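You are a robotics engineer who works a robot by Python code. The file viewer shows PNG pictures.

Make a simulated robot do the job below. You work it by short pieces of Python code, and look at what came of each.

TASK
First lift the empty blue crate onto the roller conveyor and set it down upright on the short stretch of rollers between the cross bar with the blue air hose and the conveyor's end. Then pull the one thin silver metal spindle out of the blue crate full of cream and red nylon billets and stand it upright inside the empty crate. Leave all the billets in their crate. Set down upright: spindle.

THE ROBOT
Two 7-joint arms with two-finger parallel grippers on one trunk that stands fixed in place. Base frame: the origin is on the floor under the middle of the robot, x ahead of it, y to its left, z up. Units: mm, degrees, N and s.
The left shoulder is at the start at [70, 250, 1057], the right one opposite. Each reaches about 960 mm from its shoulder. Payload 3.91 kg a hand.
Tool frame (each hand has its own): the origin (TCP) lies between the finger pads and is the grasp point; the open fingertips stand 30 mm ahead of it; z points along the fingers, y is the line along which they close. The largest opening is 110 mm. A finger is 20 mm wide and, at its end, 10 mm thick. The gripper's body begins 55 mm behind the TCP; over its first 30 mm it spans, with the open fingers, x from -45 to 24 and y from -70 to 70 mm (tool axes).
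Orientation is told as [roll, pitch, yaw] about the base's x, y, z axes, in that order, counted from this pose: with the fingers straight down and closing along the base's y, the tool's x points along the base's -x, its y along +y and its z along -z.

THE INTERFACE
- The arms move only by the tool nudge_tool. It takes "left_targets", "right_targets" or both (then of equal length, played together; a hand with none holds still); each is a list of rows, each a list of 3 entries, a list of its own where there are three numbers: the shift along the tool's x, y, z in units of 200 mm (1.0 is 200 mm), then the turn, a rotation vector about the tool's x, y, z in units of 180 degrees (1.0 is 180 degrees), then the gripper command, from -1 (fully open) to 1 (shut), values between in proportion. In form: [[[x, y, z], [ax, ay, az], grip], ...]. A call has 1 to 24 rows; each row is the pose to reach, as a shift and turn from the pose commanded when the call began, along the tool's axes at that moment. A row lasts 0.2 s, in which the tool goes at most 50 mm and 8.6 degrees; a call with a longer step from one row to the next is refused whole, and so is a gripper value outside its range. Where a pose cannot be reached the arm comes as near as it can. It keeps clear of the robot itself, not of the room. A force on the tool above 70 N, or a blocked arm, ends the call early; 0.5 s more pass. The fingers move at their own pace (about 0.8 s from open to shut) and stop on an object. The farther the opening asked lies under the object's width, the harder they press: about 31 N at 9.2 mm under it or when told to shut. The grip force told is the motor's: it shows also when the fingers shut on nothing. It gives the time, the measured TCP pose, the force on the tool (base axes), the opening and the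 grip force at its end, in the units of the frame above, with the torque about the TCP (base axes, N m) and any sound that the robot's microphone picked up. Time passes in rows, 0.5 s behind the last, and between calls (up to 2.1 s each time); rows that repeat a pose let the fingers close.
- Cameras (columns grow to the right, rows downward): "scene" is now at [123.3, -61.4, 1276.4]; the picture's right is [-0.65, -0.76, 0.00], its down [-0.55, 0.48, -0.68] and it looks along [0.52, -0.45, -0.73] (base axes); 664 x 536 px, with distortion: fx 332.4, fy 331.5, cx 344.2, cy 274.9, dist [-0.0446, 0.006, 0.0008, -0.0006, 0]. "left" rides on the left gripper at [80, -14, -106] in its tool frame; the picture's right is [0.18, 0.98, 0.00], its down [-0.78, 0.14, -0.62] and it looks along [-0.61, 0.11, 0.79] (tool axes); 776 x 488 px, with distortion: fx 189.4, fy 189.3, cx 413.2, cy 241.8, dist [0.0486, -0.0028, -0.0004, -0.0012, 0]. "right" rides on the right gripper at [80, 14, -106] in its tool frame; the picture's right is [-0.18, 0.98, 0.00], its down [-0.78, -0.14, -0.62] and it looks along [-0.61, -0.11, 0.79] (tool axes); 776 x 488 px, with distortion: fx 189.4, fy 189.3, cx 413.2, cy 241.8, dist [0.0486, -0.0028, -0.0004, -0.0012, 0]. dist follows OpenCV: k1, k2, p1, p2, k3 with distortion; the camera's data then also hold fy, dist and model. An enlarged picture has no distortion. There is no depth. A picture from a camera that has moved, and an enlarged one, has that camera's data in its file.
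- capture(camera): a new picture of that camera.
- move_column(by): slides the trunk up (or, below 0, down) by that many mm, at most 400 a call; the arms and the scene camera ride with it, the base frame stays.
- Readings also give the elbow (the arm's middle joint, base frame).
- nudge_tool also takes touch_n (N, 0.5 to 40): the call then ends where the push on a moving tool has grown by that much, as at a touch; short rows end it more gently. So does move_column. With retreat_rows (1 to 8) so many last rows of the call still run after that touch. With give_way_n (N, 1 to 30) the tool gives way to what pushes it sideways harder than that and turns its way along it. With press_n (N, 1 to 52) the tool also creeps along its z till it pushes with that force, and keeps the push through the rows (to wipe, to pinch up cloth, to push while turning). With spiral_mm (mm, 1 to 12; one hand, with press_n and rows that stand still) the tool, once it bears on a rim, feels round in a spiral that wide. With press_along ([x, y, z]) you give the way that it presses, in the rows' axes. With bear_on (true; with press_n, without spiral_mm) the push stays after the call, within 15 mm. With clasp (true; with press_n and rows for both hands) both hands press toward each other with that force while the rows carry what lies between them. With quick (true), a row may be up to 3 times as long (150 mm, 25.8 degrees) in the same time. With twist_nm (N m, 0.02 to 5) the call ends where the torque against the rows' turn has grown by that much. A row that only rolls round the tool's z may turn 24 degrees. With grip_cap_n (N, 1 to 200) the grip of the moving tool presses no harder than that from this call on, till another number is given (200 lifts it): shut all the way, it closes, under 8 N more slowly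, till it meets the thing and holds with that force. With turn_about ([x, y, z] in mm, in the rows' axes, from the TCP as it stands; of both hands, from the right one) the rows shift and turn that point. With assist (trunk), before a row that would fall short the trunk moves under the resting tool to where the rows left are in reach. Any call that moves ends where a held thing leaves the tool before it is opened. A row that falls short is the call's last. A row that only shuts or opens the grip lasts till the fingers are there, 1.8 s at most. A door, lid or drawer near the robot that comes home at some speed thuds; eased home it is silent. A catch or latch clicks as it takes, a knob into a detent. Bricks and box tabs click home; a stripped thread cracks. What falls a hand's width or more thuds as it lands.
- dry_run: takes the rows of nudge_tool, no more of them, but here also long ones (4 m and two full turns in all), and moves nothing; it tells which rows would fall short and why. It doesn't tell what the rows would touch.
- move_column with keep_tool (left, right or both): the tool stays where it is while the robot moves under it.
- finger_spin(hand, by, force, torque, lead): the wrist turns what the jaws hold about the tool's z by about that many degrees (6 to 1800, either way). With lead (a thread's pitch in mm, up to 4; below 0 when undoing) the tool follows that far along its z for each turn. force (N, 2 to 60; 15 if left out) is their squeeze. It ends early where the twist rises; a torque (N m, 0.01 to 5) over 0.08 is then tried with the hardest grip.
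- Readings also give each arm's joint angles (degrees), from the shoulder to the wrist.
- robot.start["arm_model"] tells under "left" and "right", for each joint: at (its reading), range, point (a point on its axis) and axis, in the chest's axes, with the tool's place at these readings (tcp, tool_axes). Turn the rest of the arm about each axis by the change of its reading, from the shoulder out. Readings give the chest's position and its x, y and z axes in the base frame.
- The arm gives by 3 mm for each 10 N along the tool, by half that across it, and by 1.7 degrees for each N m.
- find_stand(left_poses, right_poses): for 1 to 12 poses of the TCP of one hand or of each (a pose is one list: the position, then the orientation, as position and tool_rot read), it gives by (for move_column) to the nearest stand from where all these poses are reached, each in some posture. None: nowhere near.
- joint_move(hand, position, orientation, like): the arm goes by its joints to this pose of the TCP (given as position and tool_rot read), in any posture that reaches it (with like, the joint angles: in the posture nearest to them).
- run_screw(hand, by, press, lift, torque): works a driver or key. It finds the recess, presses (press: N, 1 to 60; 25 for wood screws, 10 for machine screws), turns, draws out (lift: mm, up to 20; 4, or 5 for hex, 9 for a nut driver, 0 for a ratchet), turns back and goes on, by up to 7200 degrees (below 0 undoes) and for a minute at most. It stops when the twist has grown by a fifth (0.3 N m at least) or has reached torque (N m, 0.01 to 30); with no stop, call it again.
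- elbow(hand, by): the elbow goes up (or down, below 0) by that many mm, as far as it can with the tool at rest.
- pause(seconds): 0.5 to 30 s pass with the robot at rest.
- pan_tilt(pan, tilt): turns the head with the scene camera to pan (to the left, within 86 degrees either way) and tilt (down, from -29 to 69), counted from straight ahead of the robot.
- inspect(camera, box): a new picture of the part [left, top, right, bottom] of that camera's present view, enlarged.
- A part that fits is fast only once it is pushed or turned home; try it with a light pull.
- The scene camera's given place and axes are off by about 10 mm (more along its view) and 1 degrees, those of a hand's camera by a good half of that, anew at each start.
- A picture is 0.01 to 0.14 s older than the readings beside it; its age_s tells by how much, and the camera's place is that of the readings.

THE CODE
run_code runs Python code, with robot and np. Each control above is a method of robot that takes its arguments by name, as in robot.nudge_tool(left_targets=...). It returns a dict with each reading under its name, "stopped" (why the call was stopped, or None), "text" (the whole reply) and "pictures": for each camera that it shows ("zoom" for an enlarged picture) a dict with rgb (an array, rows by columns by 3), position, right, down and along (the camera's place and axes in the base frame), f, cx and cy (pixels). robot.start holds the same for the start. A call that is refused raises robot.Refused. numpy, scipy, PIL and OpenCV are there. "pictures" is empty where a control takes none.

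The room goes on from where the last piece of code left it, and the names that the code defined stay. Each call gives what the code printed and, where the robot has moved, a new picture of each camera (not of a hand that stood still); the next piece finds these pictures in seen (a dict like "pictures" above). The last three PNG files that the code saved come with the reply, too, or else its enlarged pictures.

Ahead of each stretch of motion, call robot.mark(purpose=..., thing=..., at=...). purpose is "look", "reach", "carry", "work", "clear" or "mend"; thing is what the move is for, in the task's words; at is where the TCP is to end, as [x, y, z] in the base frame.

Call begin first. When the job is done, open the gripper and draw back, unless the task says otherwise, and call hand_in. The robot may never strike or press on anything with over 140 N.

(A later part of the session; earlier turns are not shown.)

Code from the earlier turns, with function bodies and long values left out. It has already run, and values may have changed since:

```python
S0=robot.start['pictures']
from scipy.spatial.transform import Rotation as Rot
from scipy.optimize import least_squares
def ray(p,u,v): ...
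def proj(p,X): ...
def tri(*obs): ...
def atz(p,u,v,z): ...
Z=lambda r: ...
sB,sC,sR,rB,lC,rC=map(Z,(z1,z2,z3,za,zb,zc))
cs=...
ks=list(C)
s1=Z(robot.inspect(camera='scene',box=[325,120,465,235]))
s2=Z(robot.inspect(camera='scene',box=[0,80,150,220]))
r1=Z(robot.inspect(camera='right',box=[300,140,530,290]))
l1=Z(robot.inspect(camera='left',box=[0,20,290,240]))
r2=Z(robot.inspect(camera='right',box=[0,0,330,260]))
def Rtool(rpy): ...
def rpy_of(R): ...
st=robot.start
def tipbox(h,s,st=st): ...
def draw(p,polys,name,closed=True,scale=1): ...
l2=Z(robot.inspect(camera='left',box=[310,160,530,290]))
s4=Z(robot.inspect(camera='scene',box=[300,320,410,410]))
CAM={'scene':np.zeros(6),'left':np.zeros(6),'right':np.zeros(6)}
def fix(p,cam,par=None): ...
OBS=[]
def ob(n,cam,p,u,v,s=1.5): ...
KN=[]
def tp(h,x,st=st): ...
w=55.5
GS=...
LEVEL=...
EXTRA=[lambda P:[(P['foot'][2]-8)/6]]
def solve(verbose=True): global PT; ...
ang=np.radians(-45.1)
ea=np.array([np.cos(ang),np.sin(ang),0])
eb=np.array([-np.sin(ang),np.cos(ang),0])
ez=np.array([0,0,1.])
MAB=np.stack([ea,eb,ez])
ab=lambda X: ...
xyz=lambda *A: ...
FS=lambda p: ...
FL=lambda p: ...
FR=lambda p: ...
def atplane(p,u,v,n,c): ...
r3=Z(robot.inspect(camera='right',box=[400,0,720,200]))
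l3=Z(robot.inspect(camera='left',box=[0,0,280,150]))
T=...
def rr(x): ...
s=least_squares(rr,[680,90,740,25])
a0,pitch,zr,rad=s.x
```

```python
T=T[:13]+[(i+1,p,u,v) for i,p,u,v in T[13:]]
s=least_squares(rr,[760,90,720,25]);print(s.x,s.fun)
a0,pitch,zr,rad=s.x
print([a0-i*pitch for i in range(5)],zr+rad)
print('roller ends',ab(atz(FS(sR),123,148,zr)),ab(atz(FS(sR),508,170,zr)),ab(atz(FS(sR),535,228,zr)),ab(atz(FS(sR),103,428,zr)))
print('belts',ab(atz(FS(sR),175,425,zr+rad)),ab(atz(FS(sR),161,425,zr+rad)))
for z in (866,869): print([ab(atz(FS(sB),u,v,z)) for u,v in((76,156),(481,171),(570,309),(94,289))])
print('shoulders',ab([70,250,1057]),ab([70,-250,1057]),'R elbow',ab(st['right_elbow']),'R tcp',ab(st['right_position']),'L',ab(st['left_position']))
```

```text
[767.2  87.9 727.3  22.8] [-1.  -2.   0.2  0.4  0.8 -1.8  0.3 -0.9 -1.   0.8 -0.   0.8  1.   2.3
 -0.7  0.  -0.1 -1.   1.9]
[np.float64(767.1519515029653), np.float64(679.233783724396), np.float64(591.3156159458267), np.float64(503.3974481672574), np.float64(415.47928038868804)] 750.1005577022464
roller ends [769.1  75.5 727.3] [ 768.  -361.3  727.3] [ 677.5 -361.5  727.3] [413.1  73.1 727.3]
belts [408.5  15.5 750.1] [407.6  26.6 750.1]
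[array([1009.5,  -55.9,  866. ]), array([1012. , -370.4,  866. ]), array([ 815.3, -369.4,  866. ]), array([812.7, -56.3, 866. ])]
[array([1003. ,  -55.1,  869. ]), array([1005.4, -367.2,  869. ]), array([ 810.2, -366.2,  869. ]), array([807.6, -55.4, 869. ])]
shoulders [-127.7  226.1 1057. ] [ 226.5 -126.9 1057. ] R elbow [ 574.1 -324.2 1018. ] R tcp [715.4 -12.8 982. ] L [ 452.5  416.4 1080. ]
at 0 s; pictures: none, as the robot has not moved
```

```python
from scipy.interpolate import PchipInterpolator, CubicSpline
last=robot.start
def G(w): return float(np.clip(1-2*w/110,-1,1))
def path(wps,base=None,vmax=42,wmax=7.5,hand='right',ease=True,nmin=2):
    """wps: list of (xyz, rpy, width); smooth path from the present pose"""
    P0=np.array(last[hand+'_position']) if base is None else np.array(base[0],float)
    rp0=last[hand+'_tool_rot'] if base is None else base[1]
    Rs=Rtool(rp0)
    P=np.array([P0]+[w[0] for w in wps],float)
    V=np.array([np.zeros(3)]+[Rot.from_matrix(Rs.T@Rtool(w[1])).as_rotvec(degrees=True) for w in wps])
    W=np.array([WCMD]+[w[2] for w in wps],float)
    L=np.maximum(np.maximum(np.linalg.norm(np.diff(P,axis=0),axis=1)/vmax,np.linalg.norm(np.diff(V,axis=0),axis=1)/wmax),1e-3)
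    s=np.r_[0,np.cumsum(L)]
    f=PchipInterpolator(s,np.c_[P,V,W])
    ss=np.linspace(0,s[-1],800);D=f(ss)
    l=np.r_[0,np.cumsum(np.maximum(np.maximum(np.linalg.norm(np.diff(D[:,:3],axis=0),axis=1)/vmax,np.linalg.norm(np.diff(D[:,3:6],axis=0),axis=1)/wmax),1e-9))]
    n=nmin
    while True:
        i=np.arange(n);v=np.minimum(1,np.minimum((i+1)*.4,(n-i)*.3)) if ease else np.ones(n)
        if v.sum()>=l[-1]:break
        n+=1
    t=np.cumsum(v)/v.sum()*l[-1]
    D=f(np.interp(t,l,ss))
    rows=[[list(map(float,Rs.T@(d[:3]-P0)/200)),list(map(float,d[3:6]/180)),G(d[6])] for d in D]
    return rows,D
WCMD=110
def show(r):
    print('stopped',r['stopped'],'| t',r['clock'],'| pos',r['right_position'],'ab',ab(r['right_position']),'rot',r['right_tool_rot'],'\nF',r['right_contact_force'],'T',r['right_ft_torque'],'w',r['right_gripper_width'],'gf',r['right_gripper_force'],'\nq',r['right_joint angles'],'elbow ab',ab(r['right_elbow']),'chest',r.get('chest position'))
def go(rows,**k):
    global last,WCMD
    last=robot.nudge_tool(right_targets=rows,**k);WCMD=(1-rows[-1][2])*55;show(last);return last
gm=(PT['Cnear-left']+PT['Cnear-right'])/2+ea*6
print(gm,ab(gm))
wps=[(xyz(590,170,935),[0,0,18],100),(xyz(510,285,780),[0,0,33],85),(xyz(450,430,690),[0,0,44],70),(np.r_[gm[:2],650],[0,0,45.9],64)]
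rows,D=path(wps);print(len(rows));print(ab(D[:,:3]))
r=robot.dry_run(right_targets=rows);print(r)
```

```text
[637.1  14.2 581. ] [439.6 461.3 581. ]
19
[[706.5   0.2 981.7]
 [688.7  26.3 979.8]
 [666.5  58.7 974.6]
 [644.6  90.7 966.6]
 [623.  122.1 956.1]
 [601.8 152.9 943.2]
 [581.3 182.4 926.8]
 [564.4 205.9 900.1]
 [550.1 225.4 868.7]
 [536.9 243.9 836.3]
 [523.4 263.7 804.9]
 [508.3 287.8 777.5]
 [493.1 317.6 756.5]
 [479.2 350.3 739.1]
 [466.6 383.7 721.9]
 [455.1 415.7 701.9]
 [446.2 440.8 678.3]
 [441.7 454.7 659.7]
 [439.6 461.3 650. ]]
{'stopped': None, 'text': 'every row is in reach', 'every row is in reach': '', 'pictures': {}}
at 0 s; pictures: scene
```

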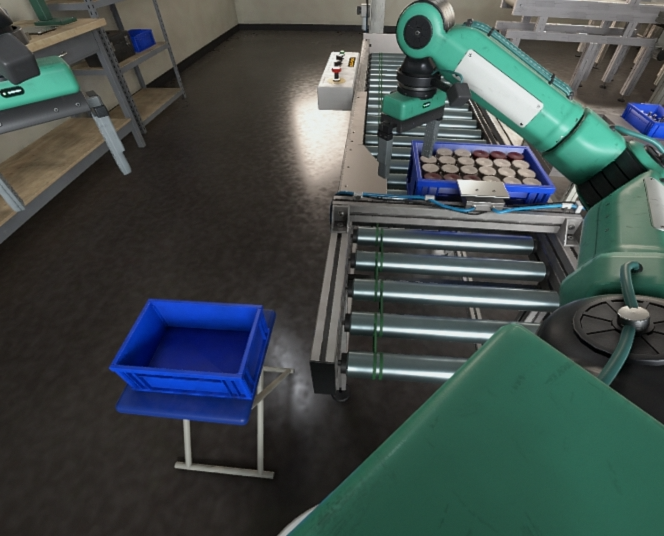

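```python
AM=robot.start['arm_model']['right']
def fk(q,chest):
    R=np.eye(3);t=np.zeros(3);pts=[];axs=[]
    for i in range(7):
        p=R@np.array(AM['point'][i])+t;a=R@np.array(AM['axis'][i]);a/=np.linalg.norm(a);pts.append(p);axs.append(a)
        Q=Rot.from_rotvec(a*np.radians(q[i]-AM['at'][i])).as_matrix();R=Q@R;t=Q@(t-p)+p
    CA=np.array(robot.start['chest axes']).T
    return CA@(R@np.array(AM['tcp'])+t)+chest,CA@R@np.array(AM['tool_axes']).T,np.array(pts)@CA.T+chest,np.array(axs)@CA.T
RG=np.array(AM['range'])
def ik(q,P,R,chest):
    q=np.array(q,float)
    for _ in range(200):
        p,Rt,pts,axs=fk(q,chest)
        e=np.r_[(P-p)/1000,Rot.from_matrix(R@Rt.T).as_rotvec()*.3]
        if np.linalg.norm(e)<1e-4:break
        J=np.r_[np.cross(axs,(p-pts)/1000).T,axs.T*.3]
        q=np.clip(q+np.degrees(J.T@np.linalg.solve(J@J.T+1e-4*np.eye(6),e))*.5,RG[:,0],RG[:,1])
    return q,pts,np.linalg.norm(e)*1000
def sim(D,dz=0,q=None,every=2,rp0=None):
    q=last['right_joint angles'] if q is None else q
    ch=np.array(last['chest position'])+[0,0,dz];Rs=Rtool(last['right_tool_rot'] if rp0 is None else rp0)
    for i,d in enumerate(D):
        q,pts,e=ik(q,d[:3],Rs@Rot.from_rotvec(d[3:6],degrees=True).as_matrix(),ch)
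        if i%every==0 or i==len(D)-1: print(ab(d[:3]),'elb',ab(pts[3]),q,round(e,1))
    return q
_,D2=path(wps+[(np.r_[gm[:2],553],[0,0,45.9],64)])
for dz in (0,90): print(dz);sim(D2,dz,every=3)
print(robot.find_stand(right_poses=[[gm[0],gm[1],553-110,0,0,45.9]])['text'])
```

```text
0
[706.3   0.6 981.7] elb [ 580.5 -311.1 1016.3] [  64.5   73.6  -41.3  103.3   88.5 -115.    25.1] 0.1
[642.8  93.2 965.9] elb [ 606.7 -240.9 1000.1] [  69.3   62.8  -48.   108.8   88.3 -115.    32.3] 0.1
[578.4 186.5 923.2] elb [ 616.9 -152.9  969.6] [  68.8   49.6  -53.4  110.1   83.4 -113.2   34.7] 0.1
[533.8 248.3 828.8] elb [ 603.8 -102.9  923.7] [  63.1   41.1  -60.7  107.8   73.6 -105.8   30.6] 0.1
[488.6 327.6 750.9] elb [576.2 -28.5 887.8] [ 60.7  29.  -67.8  97.6  65.5 -99.6  24.8] 0.1
[451.  427.2 692.6] elb [526.8  64.5 873.5] [ 61.3  13.8 -72.9  78.2  60.9 -92.9  15.6] 0.1
[439.6 461.3 589.5] elb [479.1  98.3 842.8] [ 57.    5.5 -76.7  60.8  56.8 -81.9   7.8] 0.1
[439.6 461.3 553. ] elb [465.1 102.3 831.2] [ 55.1   3.7 -77.6  55.5  55.8 -78.    5.7] 0.1
90
[706.3   0.6 981.7] elb [ 566.3 -333.2 1093.5] [  52.6   76.4  -42.6  105.8   84.9 -102.6   24.1] 0.1
[642.8  93.2 965.9] elb [ 593.  -258.8 1051.5] [  55.9   63.6  -45.8  110.7   80.6 -106.9   30.2] 0.1
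[578.4 186.5 923.2] elb [ 600.7 -168.4 1009. ] [  57.    49.5  -52.4  110.5   73.8 -107.2   31.6] 0.1
[533.8 248.3 828.8] elb [ 582.2 -114.7  962.5] [  52.9   39.8  -60.3  104.9   63.9 -100.1   26.7] 0.1
[488.6 327.6 750.9] elb [550.  -37.6 927.8] [ 51.9  27.  -67.2  92.1  56.7 -93.7  20.2] 0.1
[451.  427.2 692.6] elb [495.8  61.  917.5] [ 53.8  11.  -71.8  70.   53.4 -86.4  10.6] 0.1
[439.6 461.3 589.5] elb [432.6 110.6 898.9] [ 50.9  -0.4 -74.4  45.5  51.3 -73.1   0.4] 0.1
[439.6 461.3 553. ] elb [408.9 124.3 893.9] [ 49.7  -4.2 -74.6  35.9  51.3 -67.9  -3.6] 0.1
by: -300.0
at 0 s; pictures: scene
```

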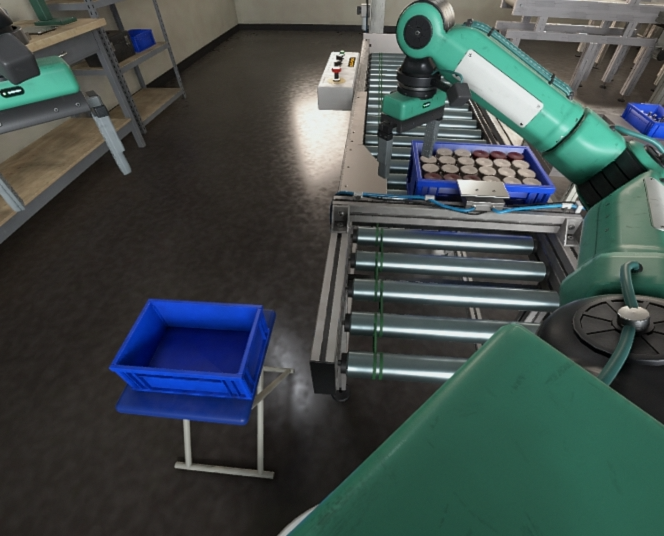

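```python
def swivel(q,by,ch):
    P,R,pts,_=fk(q,ch);z=pts[3][2]+by;q=np.array(q,float)
    for _ in range(300):
        p,Rt,pts,axs=fk(q,ch)
        if abs(z-pts[3][2])<2:break
        J=np.r_[np.cross(axs,(p-pts)/1000).T,axs.T*.3];n=np.linalg.svd(J)[2][-1]
        dz=fk(q+n*.3,ch)[2][3][2]-pts[3][2]
        q=ik(q+n*.5*np.sign(dz*(z-pts[3][2])),P,R,ch)[0]
    return q
ch=np.array(last['chest position'])
for by in (130,200):
    q=swivel(last['right_joint angles'],by,ch);print(by,q);sim(D2,0,q=q,every=3)
for dz in (0,40,80):
    rows,_=path(wps+[(np.r_[gm[:2],553-dz],[0,0,45.9],64)],vmax=48)
    print(dz,robot.dry_run(right_targets=rows)['text'])
```

```text
130 [ 149.3   75.3 -141.5  103.1  103.7  -93.6   22.1]
[706.3   0.6 981.7] elb [ 553.4 -336.4 1157.2] [ 147.4   73.  -141.3  103.3  105.1  -91.5   22.3] 0.1
[642.8  93.2 965.9] elb [ 571.9 -267.2 1204.3] [ 139.6   60.9 -137.8  108.8  110.2  -81.4   26.8] 0.1
[578.4 186.5 923.2] elb [ 587.3 -166.1 1227. ] [ 129.6   47.  -133.2  110.1  111.3  -71.    29.4] 0.1
[533.8 248.3 828.8] elb [ 597.1  -69.8 1198.2] [ 117.4   35.7 -132.5  107.8  105.6  -60.2   30.9] 0.1
[488.6 327.6 750.9] elb [ 581.    35.2 1148.9] [ 106.1   22.1 -130.3   97.6  102.9  -55.1   29.3] 0.1
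[451.  427.2 692.6] elb [ 534.6  127.4 1083.8] [  95.6    7.8 -126.9   78.2  105.   -56.3   20.2] 0.1
[439.6 461.3 589.5] elb [493.4 165.1 995.6] [  83.    -0.3 -128.1   60.8  103.8  -53.5   13. ] 0.1
[439.6 461.3 553. ] elb [481.2 168.4 966.2] [  78.7   -1.9 -128.7   55.5  103.4  -52.2   10.8] 0.1
200 [ 155.6   72.7 -150.3  103.1  106.1  -90.4   21.2]
[706.3   0.6 981.7] elb [ 549.8 -335.  1171. ] [ 151.5   71.2 -147.   103.3  106.7  -89.3   21.7] 0.1
[642.8  93.2 965.9] elb [ 566.7 -263.9 1218.8] [ 142.7   59.1 -142.2  108.8  111.9  -79.1   25.9] 0.1
[578.4 186.5 923.2] elb [ 581.1 -161.6 1240.4] [ 131.9   45.4 -136.7  110.1  113.2  -68.7   28.4] 0.1
[533.8 248.3 828.8] elb [ 591.   -63.6 1210.6] [ 119.4   34.1 -135.5  107.8  107.6  -57.9   30.1] 0.1
[488.6 327.6 750.9] elb [ 575.2   41.2 1159.6] [ 107.8   20.7 -132.9   97.6  105.   -53.    28.6] 0.1
[451.  427.2 692.6] elb [ 530.2  131.7 1091.8] [  96.8    6.8 -129.1   78.2  107.2  -54.7   19.7] 0.1
[439.6 461.3 589.5] elb [ 490.5  168.9 1001.4] [  83.9   -1.  -130.2   60.8  106.1  -52.3   12.6] 0.1
[439.6 461.3 553. ] elb [478.7 172.  971.3] [  79.5   -2.6 -130.8   55.5  105.7  -51.1   10.5] 0.1
0 every row is in reach
40 every row is in reach
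80 every row is in reach
at 0 s; pictures: scene
```

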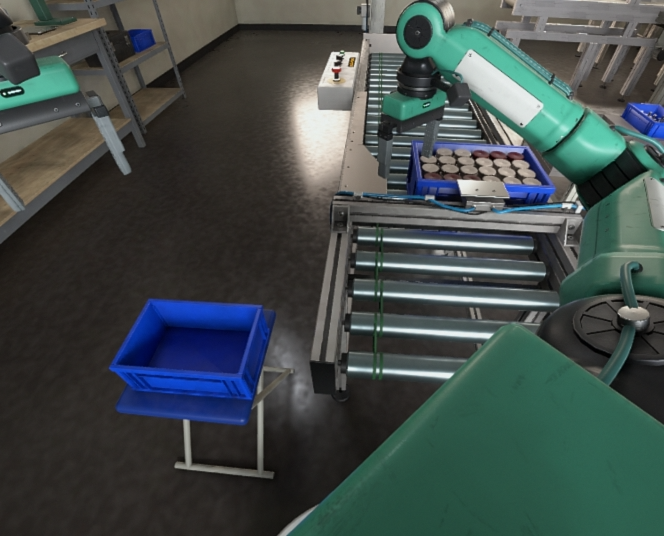

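```python
robot.mark(purpose='reach',thing='empty blue crate',at=[float(gm[0]),float(gm[1]),553.])
rows,D=path([(xyz(600,155,940),[0,0,18],95),(xyz(535,255,850),[0,0,30],80)])
go(rows)
sB2=Z(robot.inspect(camera='scene',box=[395,120,505,209]))
```

```text
stopped None | t 3.2 | pos [557.1, -197.6, 851.2] ab [533.2 255.1 851.2] rot [-0.2, -0.2, 29.9] 
F [-0.2, 0.8, -0.2] T [0.02, -0.01, -0.01] w 80.9 gf 0.0 
q [76.0, 43.6, -74.0, 108.2, 81.7, -98.8, 32.6] elbow ab [ 618.4 -104.6  990.1] chest [4.9, -1.4, 1055.5]
at 3 s; pictures: scene, right, 028_zoom.png
```

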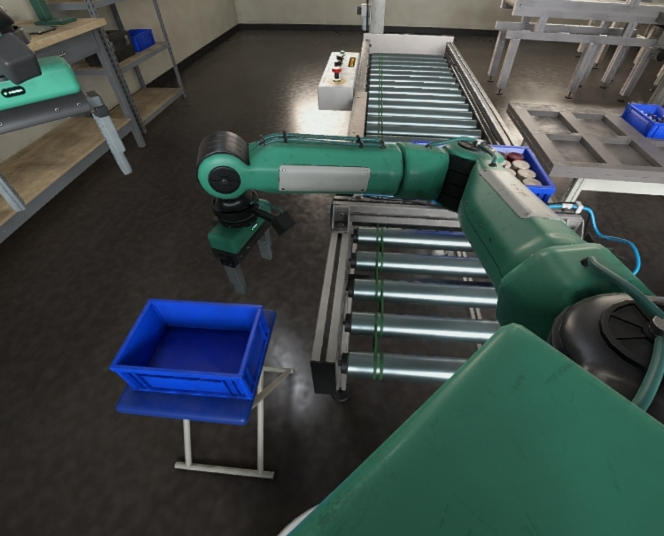

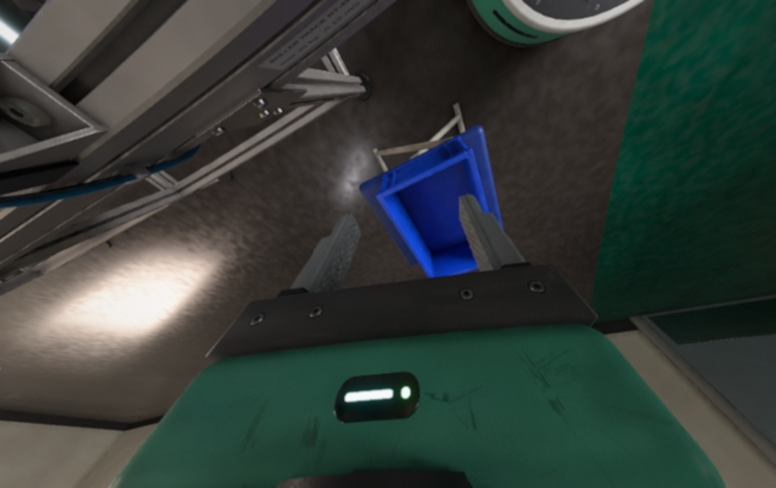

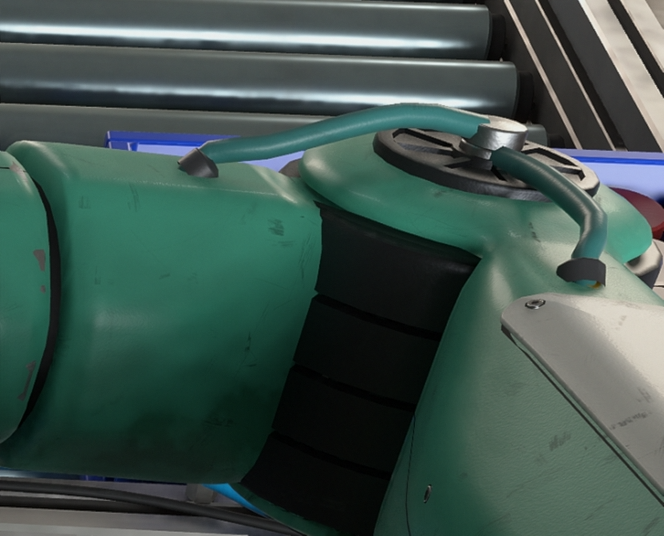

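```python
wps=[(xyz(465,400,725),[0,0,42],68),(np.r_[gm[:2],650],[0,0,45.9],62)]
_,D2=path(wps+[(np.r_[gm[:2],553],[0,0,45.9],62)])
ch=np.array(last['chest position'])
print(ab(fk(last['right_joint angles'],ch)[2][3]))
for by in (0,100):
    q=swivel(last['right_joint angles'],by,ch);print(by,q);sim(D2,0,q=q,every=3)
rC2=Z(robot.inspect(camera='right',box=[330,110,540,285]))
draw(FR(rC2),[np.array([PT['C'+k] for k in ks])],'a.png')
```

```text
[ 620.7 -101.6  988. ]
0 [ 76.   43.6 -74.  108.2  81.7 -98.8  32.6]
[527.1 267.4 842.6] elb [618.7 -88.5 983. ] [ 75.5  41.6 -74.8 106.3  80.9 -98.1  31.5] 0.1
[487.8 349.3 775.3] elb [593.9  -5.6 950.4] [ 72.4  28.8 -79.5  95.2  74.8 -93.1  26.4] 0.1
[451.2 432.7 695.4] elb [543.8  75.2 916.5] [ 68.8  14.8 -83.7  77.6  69.9 -86.3  18.2] 0.1
[439.6 461.3 589.4] elb [496.  107.1 872.4] [ 62.5   6.6 -87.3  61.3  66.  -76.7  11. ] 0.1
[439.6 461.3 553. ] elb [481.3 111.3 857.4] [ 60.2   4.7 -88.1  56.1  65.  -73.3   8.7] 0.1
100 [  96.6   44.3 -100.3  108.2   92.1  -82.9   33.5]
[527.1 267.4 842.6] elb [ 624.5  -87.  1081.9] [  95.5   42.2 -100.6  106.3   91.8  -82.2   32.5] 0.1
[487.8 349.3 775.3] elb [ 604.4    7.  1046.6] [  89.2   28.5 -102.3   95.2   88.1  -77.4   28.8] 0.1
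[451.2 432.7 695.4] elb [555.6  94.8 996. ] [  81.9   13.9 -104.    77.6   85.5  -72.9   21.2] 0.1
[439.6 461.3 589.4] elb [508.3 130.5 931.6] [  72.7    5.4 -106.6   61.3   82.7  -66.1   14.1] 0.1
[439.6 461.3 553. ] elb [493.5 134.8 909.8] [  69.5    3.5 -107.3   56.1   82.1  -63.6   11.8] 0.1
at 3 s; pictures: a.png
```

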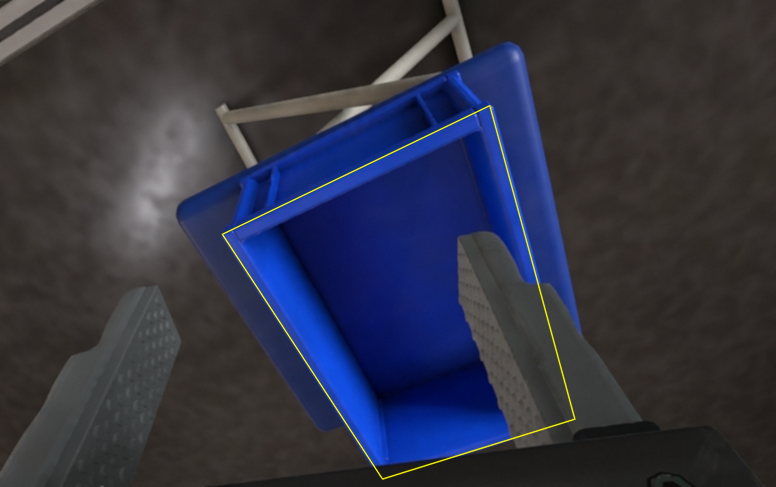

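```python
last=robot.elbow(hand='right',by=160);show(last)
rows,D=path(wps)
print(robot.dry_run(right_targets=rows)['text'])
if last['right_elbow'][2]>1100:
    go(rows)
    rC3=Z(robot.inspect(camera='right',box=[230,40,560,290]))
    draw(FR(rC3),[np.array([PT['C'+k] for k in ks]),gm[None]],'a.png')
    sB2=Z(robot.inspect(camera='scene',box=[395,120,505,209]));draw(sB2,[],'b.png')
```

```text
stopped None | t 4.9 | pos [557.1, -197.6, 851.4] ab [533.2 255.1 851.4] rot [-0.2, -0.2, 29.8] 
F [0.2, 0.7, 0.1] T [0.01, -0.02, -0.01] w 80.9 gf 0.1 
q [108.9, 41.3, -116.3, 108.2, 99.0, -72.8, 32.5] elbow ab [ 616.8  -92.  1146.6] chest [4.9, -1.5, 1055.4]
every row is in reach
stopped None | t 8.0 | pos [634.0, 15.1, 649.2] ab [436.8 459.7 649.2] rot [0.0, 0.3, 45.9] 
F [0.3, -0.6, -0.1] T [-0.01, 0.01, 0.0] w 62.9 gf 0.1 
q [84.3, 5.5, -116.4, 68.7, 94.5, -63.1, 17.5] elbow ab [ 521.6  140.5 1007.6] chest [4.9, -0.1, 1057.6]
at 8 s; pictures: scene, right, a.png, b.png
```

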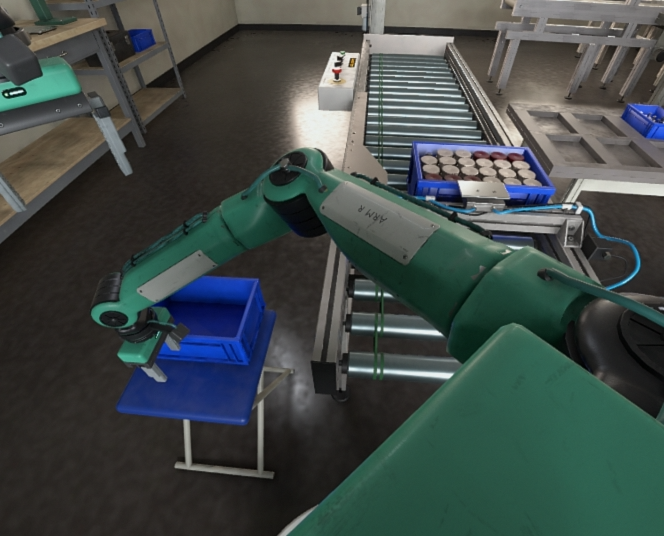

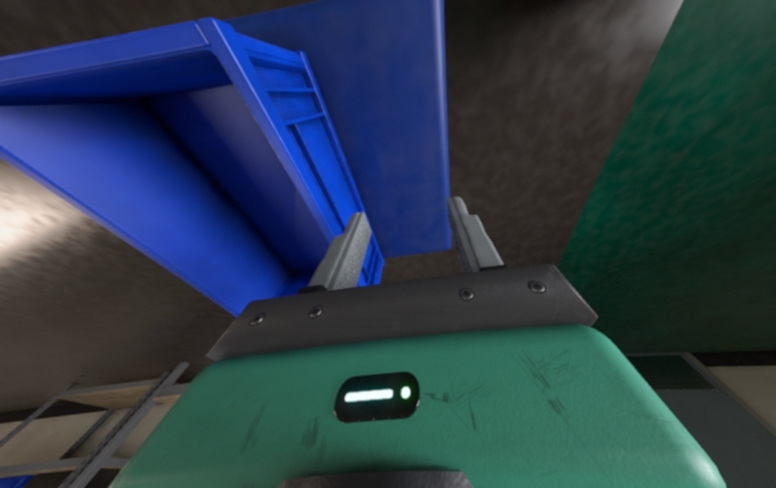

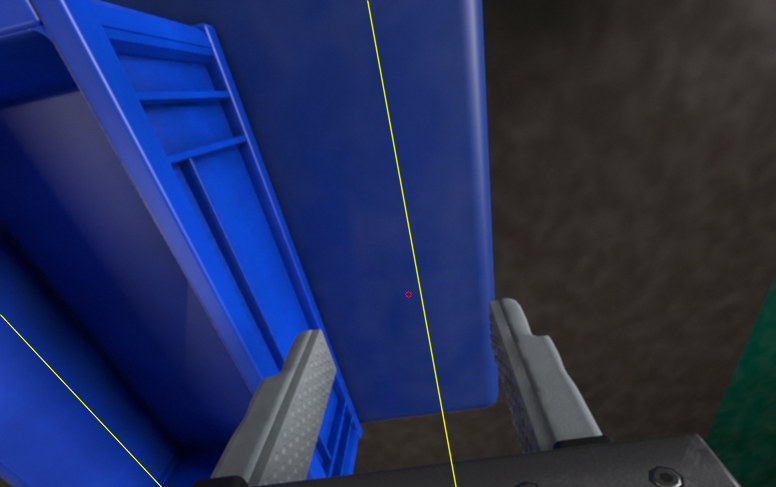

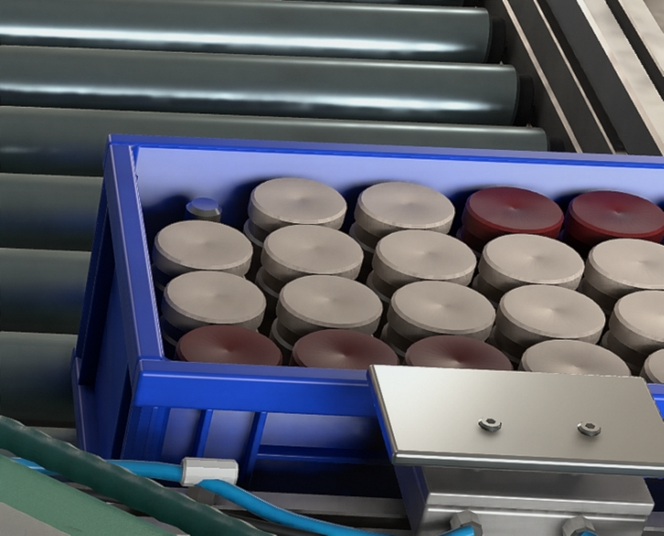

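```python
print(last['text'])
sC4=Z(robot.inspect(camera='scene',box=[115,260,285,397]))
lC4=Z(robot.inspect(camera='left',box=[280,70,500,240]))
rC4=Z(robot.inspect(camera='right',box=[100,0,460,320]))
```

```text
clock: 8.0
left_position: [614.2, -25.6, 1078.0]
left_tool_rot: [0.0, 0.0, 0.1]
left_contact_force: [-0.1, -0.7, 0.3]
left_ft_torque: [0.0, 0.03, -0.02]
left_gripper_width: 110.0
left_gripper_force: 0.0
left_joint angles: [97.3, 6.7, -66.9, 73.3, 90.1, -114.9, 68.2]
left_elbow: [467.8, 278.9, 1116.9]
right_position: [634.0, 15.1, 649.2]
right_tool_rot: [0.0, 0.3, 45.9]
right_contact_force: [0.3, -0.6, -0.1]
right_ft_torque: [-0.01, 0.01, 0.0]
right_gripper_width: 62.9
right_gripper_force: 0.1
right_joint angles: [84.3, 5.5, -116.4, 68.7, 94.5, -63.1, 17.5]
right_elbow: [467.7, -270.3, 1007.6]
right joints allow a turn about the tool's z of: [160.0, -180.0]
trunk travel left (down, up): [-492.0, 448.0]
chest position: [4.9, -0.1, 1057.6]
chest axes: [[1.0, 0.0, -0.0048], [0.0, 1.0, 0.0], [0.0048, 0.0, 1.0]]
head pan, tilt: [-40.7, 46.6]
at 8 s; pictures: 037_zoom.png, 038_zoom.png, 039_zoom.png
```

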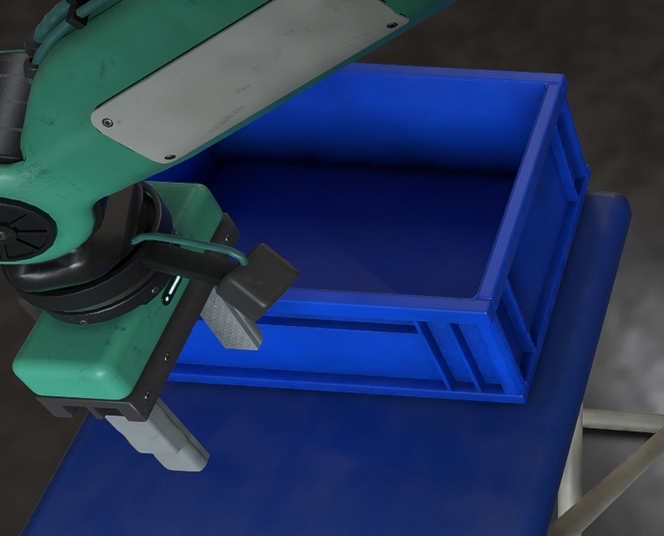

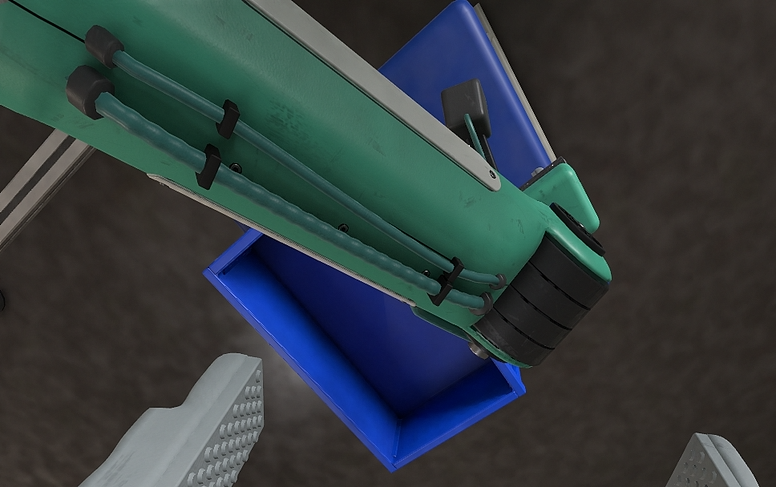

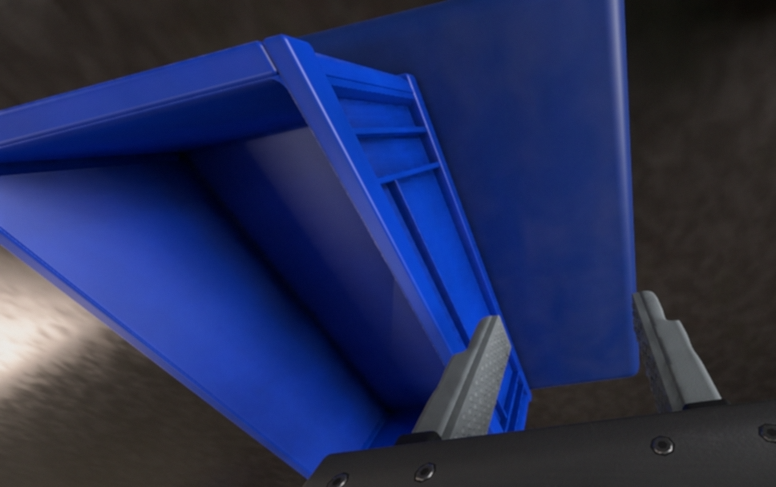

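```python
N={'far-right':[atz(FS(sC4),564,75,581),atz(FL(lC4),203,273,581)],'near-right':[atz(FS(sC4),491,302,581),atz(FR(rC4),285,34,581)],'far-left':[atz(FL(lC4),392,471,581)],'near-left':[atz(FL(lC4),526,391,581)]}
for k,v in N.items(): print(k,ab(np.array(v)))
print(ab(tri((FS(sC4),491,302),(FR(rC4),285,34))[0]), ab(tri((FS(sC4),526,402),(FR(rC4),414,75))[0]))
N={k:np.mean(v,0) for k,v in N.items()}
for i in range(4):
    d=N[ks[(i+1)%4]]-N[ks[i]];print(np.linalg.norm(d),np.degrees(np.arctan2(d[1],d[0])))
print('inner edge',ab(atz(FR(rC4),300,111,581)),ab(atz(FR(rC4),440,358,581)))
draw(FR(rC4),[np.array([N[k] for k in ks])],'a.png')
an=ab(N['near-right'])[0]
print('rim lower',ab(atplane(FS(sC4),489,320,ea,an)),'rib',ab(atplane(FR(rC4),397,181,ea,an+3)),ab(tri((FS(sC4),420,330),(FR(rC4),397,181))[0]))
print('spindle',ab(tri((FS(sB2),204,204),(FR(rB),397,387))[0]),tri((FS(sB2),204,204),(FR(rB),397,387))[1])
```

```text
far-right [[729.3 345.  581. ]
 [730.2 343.8 581. ]]
near-right [[535.5 342.  581. ]
 [528.1 343.2 581. ]]
far-left [[722.8 650.3 581. ]]
near-left [[521.4 647.5 581. ]]
[533.4 342.2 578.4] [528.9 342.6 460.9]
305.956648508892 -133.7994609896305
197.95640071859776 135.41779172437694
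305.12110158283576 46.85264922739018
201.41906669692287 -44.32543355380754
inner edge [538.4 364.5 581. ] [536.2 498.4 581. ]
rim lower [531.8 345.8 564.9] rib [534.8 396.8 534.9] [530.7 396.3 545.2]
spindle [967.6 -99.  855.1] [1.3 1.3]
at 8 s; pictures: a.png
```

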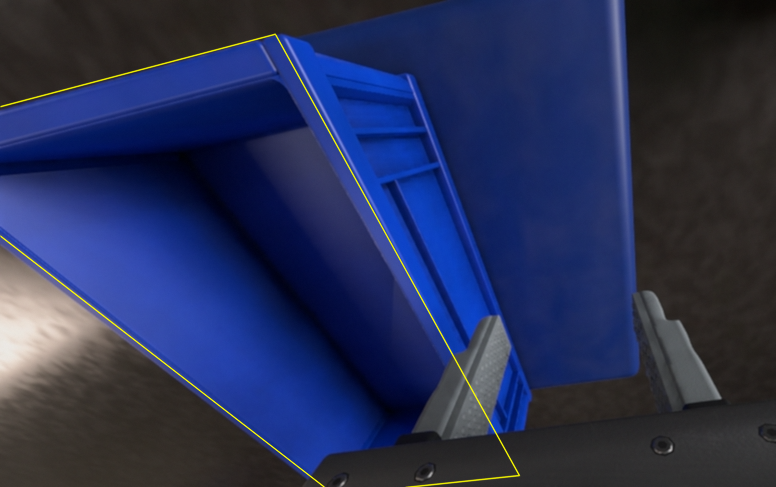

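```python
gm=xyz(531.5,496,552)
Rg=Rtool([0,0,46.0])@Rot.from_euler('y',-12,degrees=True).as_matrix();rg=rpy_of(Rg);print(rg,ab(Rg[:,2]))
wps=[(xyz(505,486,647),rpy_of(Rtool([0,0,46.0])@Rot.from_euler('y',-9,degrees=True).as_matrix()),62),(xyz(531.5,496,622),rg,62),(gm,rg,62)]
rows,D=path(wps,vmax=28);print(len(rows));sim(D,every=1)
print(robot.dry_run(right_targets=rows)['text'])
```

```text
[  0. -12.  46.] [-0.   0.2 -1. ]
9
[446.6 463.5 649.2] elb [ 523.4  138.2 1006.3] [  83.8    6.2 -116.1   67.6   94.3  -61.8   16. ] 0.1
[466.1 471.1 648.9] elb [ 528.   132.2 1003.4] [  83.4    7.3 -115.5   66.    93.8  -59.5   13.6] 0.1
[490.5 480.5 648. ] elb [532.3 125.9 998.2] [  82.6    8.4 -114.6   63.4   93.6  -56.7   10.2] 0.1
[514.3 489.5 643.6] elb [533.6 122.1 989.7] [  81.3    8.9 -113.4   59.8   93.9  -54.2    6.1] 0.1
[531.  495.8 625.2] elb [528.6 123.1 972.9] [  78.8    8.3 -112.6   54.9   94.3  -51.9    2. ] 0.1
[531.5 496.  599.1] elb [519.3 127.4 954.8] [  76.1    6.9 -112.8   51.3   94.2  -50.4    0.1] 0.1
[531.5 496.  575.5] elb [509.1 131.6 938.1] [  73.7    5.5 -112.7   47.5   94.4  -49.3   -1.9] 0.1
[531.5 496.  559.8] elb [501.2 134.6 926.6] [  71.9    4.4 -112.6   44.7   94.6  -48.6   -3.6] 0.1
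[531.5 496.  552. ] elb [496.8 136.1 920.7] [  71.     3.8 -112.4   43.1   94.8  -48.2   -4.5] 0.1
every row is in reach
at 8 s; pictures: scene
```

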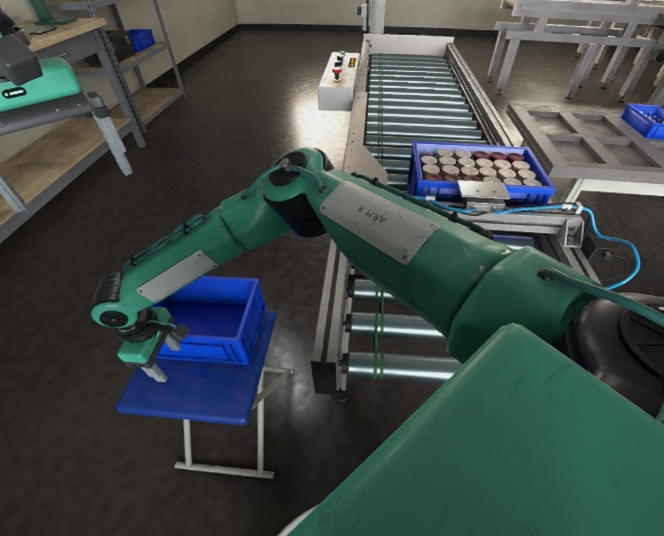

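```python
robot.mark(purpose='reach',thing='empty blue crate',at=list(map(float,gm)))
rows,D=path(wps[:2],vmax=34)
go(rows)
rC5=Z(robot.inspect(camera='right',box=[230,0,590,300]))
draw(FR(rC5),[np.array([N[k] for k in ks]),np.array([xyz(531.5,496,581)])],'a.png')
```

```text
stopped None | t 9.6 | pos [729.3, -25.2, 619.9] ab [532.6 498.8 619.9] rot [0.4, -12.2, 46.3] 
F [-0.1, 0.5, 0.0] T [0.0, -0.02, 0.0] w 62.9 gf 0.0 
q [78.5, 8.2, -112.2, 54.6, 94.2, -51.8, 1.4] elbow ab [527.8 123.2 968.8] chest [5.8, 0.4, 1057.0]
at 10 s; pictures: scene, right, a.png
```

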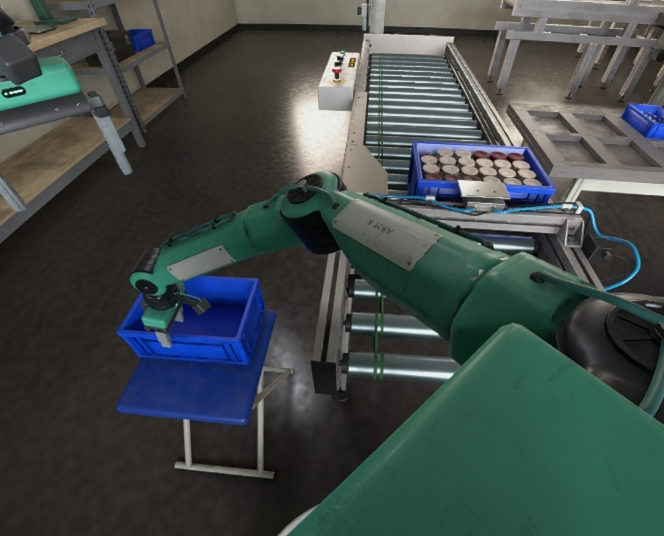

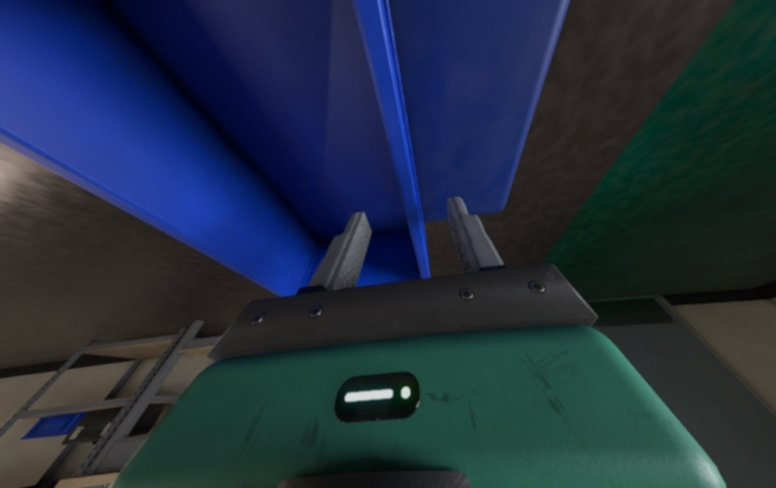

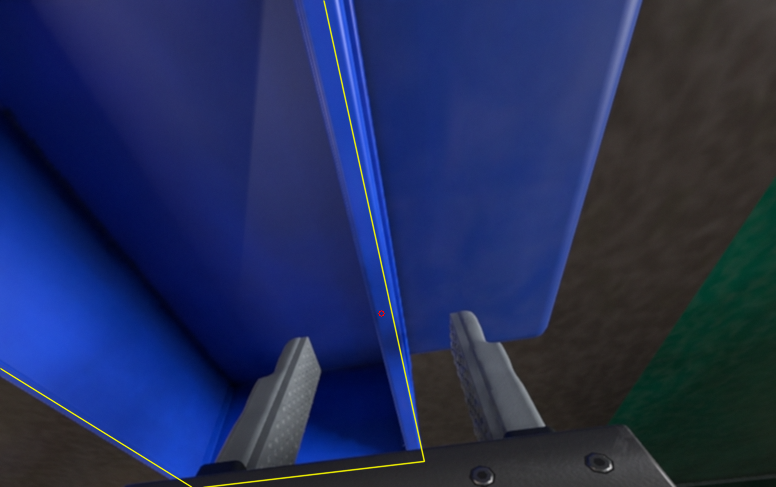

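```python
rows,D=path([(xyz(531.5,496,552),rg,56)],vmax=28)
go(rows)
if last['stopped'] is None and np.linalg.norm(last['right_contact_force'])<4:
    go([[[0,0,0],[0,0,0],1.0]]*2)
```

```text
stopped None | t 11.0 | pos [725.1, -27.9, 554.4] ab [531.6 493.9 554.4] rot [0.1, -11.9, 46.0] 
F [-0.3, 0.7, 0.1] T [-0.04, 0.01, -0.02] w 56.8 gf 0.0 
q [72.0, 4.6, -112.8, 45.6, 93.9, -48.2, -2.4] elbow ab [502.9 129.5 925. ] chest [5.7, 0.6, 1056.7]
stopped None | t 12.0 | pos [724.9, -28.4, 554.3] ab [531.8 493.4 554.3] rot [-0.1, -11.9, 45.9] 
F [0.9, -0.3, 0.2] T [0.1, 0.16, 0.0] w 11.1 gf 31.0 
q [72.0, 4.7, -112.9, 45.9, 93.7, -48.1, -2.1] elbow ab [502.9 129.5 925. ] chest [5.8, 0.6, 1056.7]
at 12 s; pictures: scene, right
```

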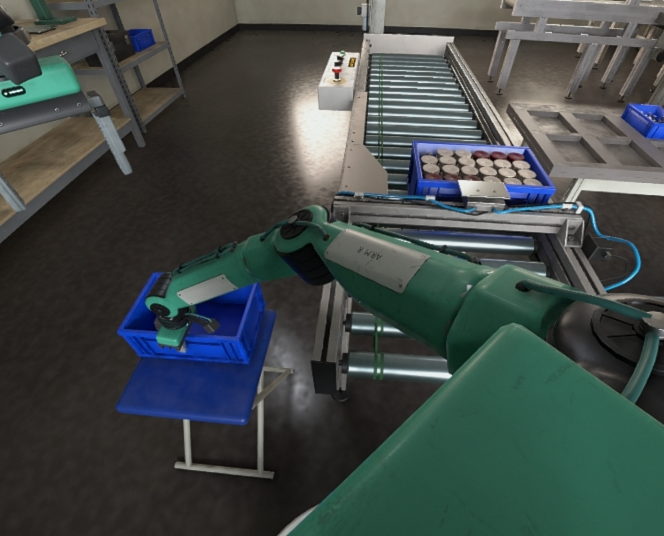

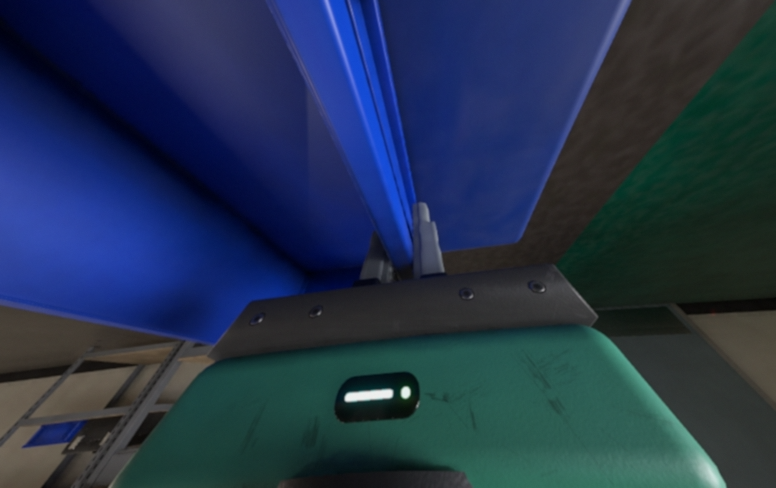

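```python
grasp_pic=seen['right'];grasp_st=last
robot.mark(purpose='carry',thing='empty blue crate',at=list(map(float,xyz(490,-160,842))))
rows,D=path([(xyz(528,485,650),rg,0)],vmax=24)
go(rows)
draw(Z(robot.inspect(camera='scene',box=[80,220,290,390])),[],'a.png')
```

```text
stopped None | t 13.9 | pos [715.6, -31.4, 649.4] ab [527.4 484.7 649.4] rot [0.5, -11.9, 45.9] 
F [0.4, -0.1, -5.5] T [0.32, 0.38, -0.01] w 11.1 gf 31.6 
q [82.2, 11.3, -113.0, 62.3, 93.5, -52.7, 6.3] elbow ab [545.4 108.1 995.3] chest [6.2, 0.4, 1057.2]
at 14 s; pictures: scene, right, a.png
```

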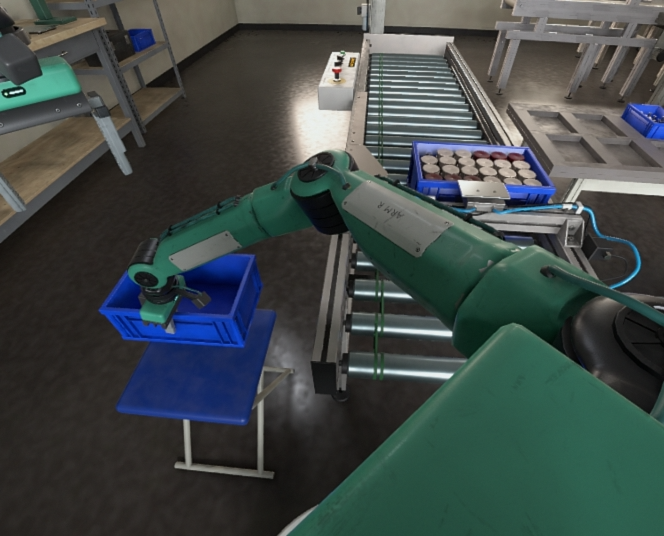

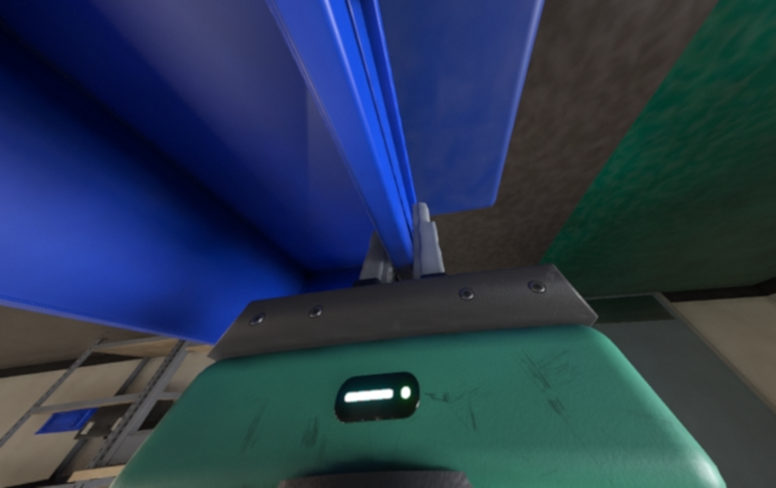

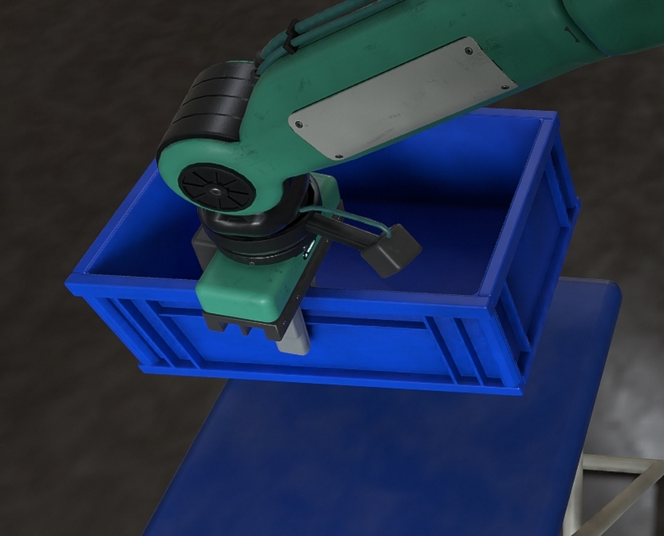

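```python
last=robot.move_column(by=220);show(last)
rp=[0,-12,44.8]
wps=[(xyz(522,420,940),[0,-12,45.7],0),(xyz(512,280,958),[0,-12,45.4],0),(xyz(492,-70,955),rp,0),(xyz(488,-148,925),rp,0),(xyz(488,-155,885),rp,0)]
rows,D=path(wps,vmax=38);print(len(rows));sim(D,every=2)
print(robot.dry_run(right_targets=rows)['text'])
```

```text
stopped None | t 17.2 | pos [717.5, -30.7, 870.2] ab [528.2 486.6 870.2] rot [0.0, -11.8, 45.9] 
F [0.4, -0.1, -3.9] T [0.31, 0.34, 0.0] w 11.1 gf 30.7 
q [82.5, 11.4, -113.0, 62.9, 92.8, -52.8, 7.0] elbow ab [ 546.4  105.5 1215.8] chest [6.5, -0.2, 1275.9]
21
[527.4 478.7 883.1] elb [ 552.3  103.7 1223.1] [  83.4   12.7 -113.    64.8   93.   -53.4    7.4] 0.1
[523.2 434.1 933.6] elb [ 582.9   59.7 1266.3] [  89.7   20.4 -113.9   79.6   91.2  -54.7   14.1] 0.1
[517.5 361.4 951.9] elb [ 608.5   -2.9 1291.3] [  93.8   30.1 -116.3   95.    86.8  -54.1   20.6] 0.1
[512.4 286.3 958. ] elb [ 622.8  -69.  1303.2] [  96.6   39.6 -119.2  107.8   81.6  -53.6   25. ] 0.1
[507.6 210.8 957.9] elb [ 626.1 -140.3 1305.5] [  98.4   49.7 -122.6  118.6   76.   -53.7   26.9] 0.1
[503.2 135.4 957.6] elb [ 614.9 -220.2 1301.3] [ 100.2   61.2 -126.3  127.5   71.   -54.5   25.4] 0.1
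[499.   59.9 957. ] elb [ 581.3 -310.1 1288.7] [ 102.2   75.  -130.3  134.5   67.2  -56.4   19.1] 0.1
[494.9 -15.6 956. ] elb [ 512.1 -404.8 1263. ] [ 103.6   92.2 -132.3  139.1   65.7  -60.2    6.5] 0.1
[490.9 -90.9 952.5] elb [ 411.  -477.7 1239.9] [ 101.1  110.5 -129.1  140.7   67.   -63.6  -10.7] 0.1
[ 488.  -150.4  918.6] elb [ 347.6 -504.2 1241.6] [  96.7  120.  -130.7  137.2   65.7  -58.6  -23.3] 0.1
[ 488. -155.  885.] elb [ 360.4 -499.5 1238.2] [  97.7  117.9 -137.5  133.9   61.8  -53.6  -22.3] 0.1
every row is in reach
at 17 s; pictures: scene, right, left
```

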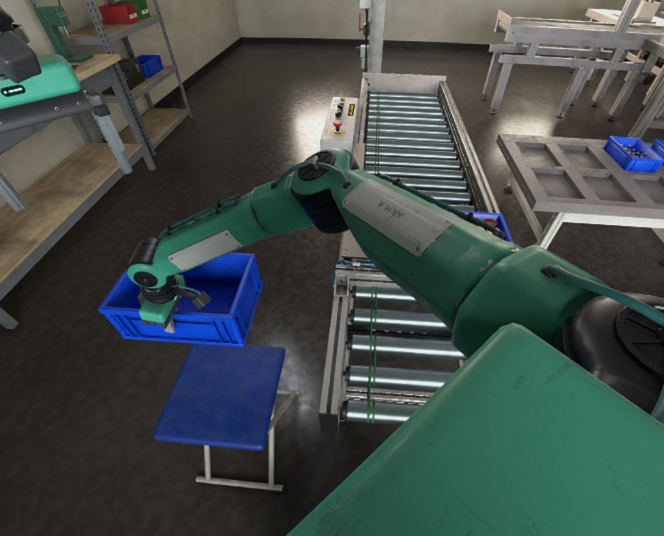

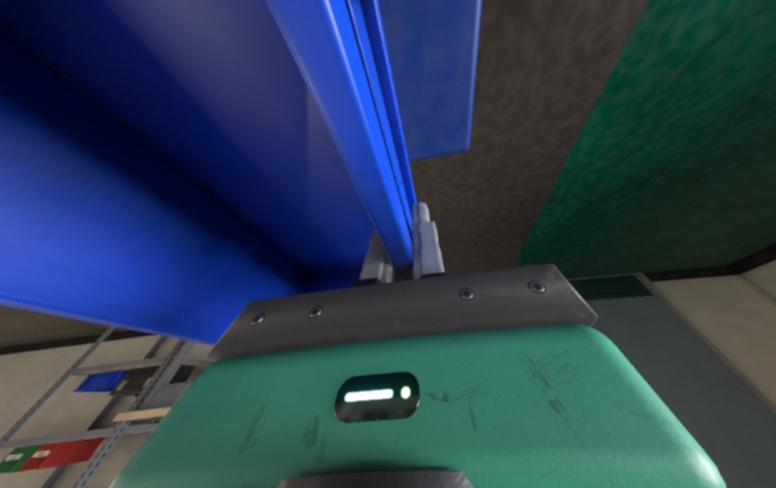

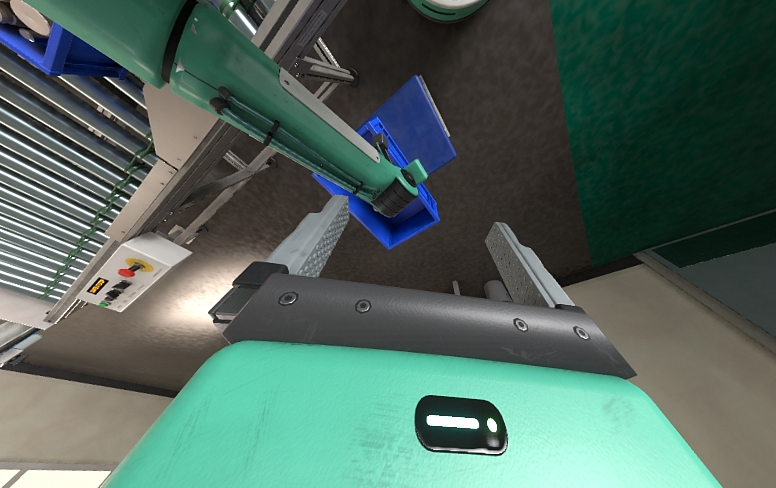

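```python
wps=[(xyz(515,420,945),[0,-12,45.7],0),(xyz(497,280,966),[0,-12,45.3],0),(xyz(490,-70,950),rp,0),(xyz(488,-146,920),rp,0),(xyz(488,-155,880),rp,0)]
rows,D=path(wps,vmax=38)
t=robot.dry_run(right_targets=rows)['text'];print(t)
if t.startswith('every'): go(rows)
```

```text
every row is in reach
stopped None | t 22.5 | pos [235.7, -455.7, 874.9] ab [ 489.2 -154.7  874.9] rot [0.1, -12.3, 44.9] 
F [-0.5, 0.3, -4.3] T [0.34, 0.33, 0.04] w 11.1 gf 30.9 
q [78.8, 109.7, -127.4, 133.4, 58.7, -42.4, -13.4] elbow ab [ 414.1 -481.1 1287.6] chest [3.3, -3.7, 1275.0]
at 23 s; pictures: scene, right
```

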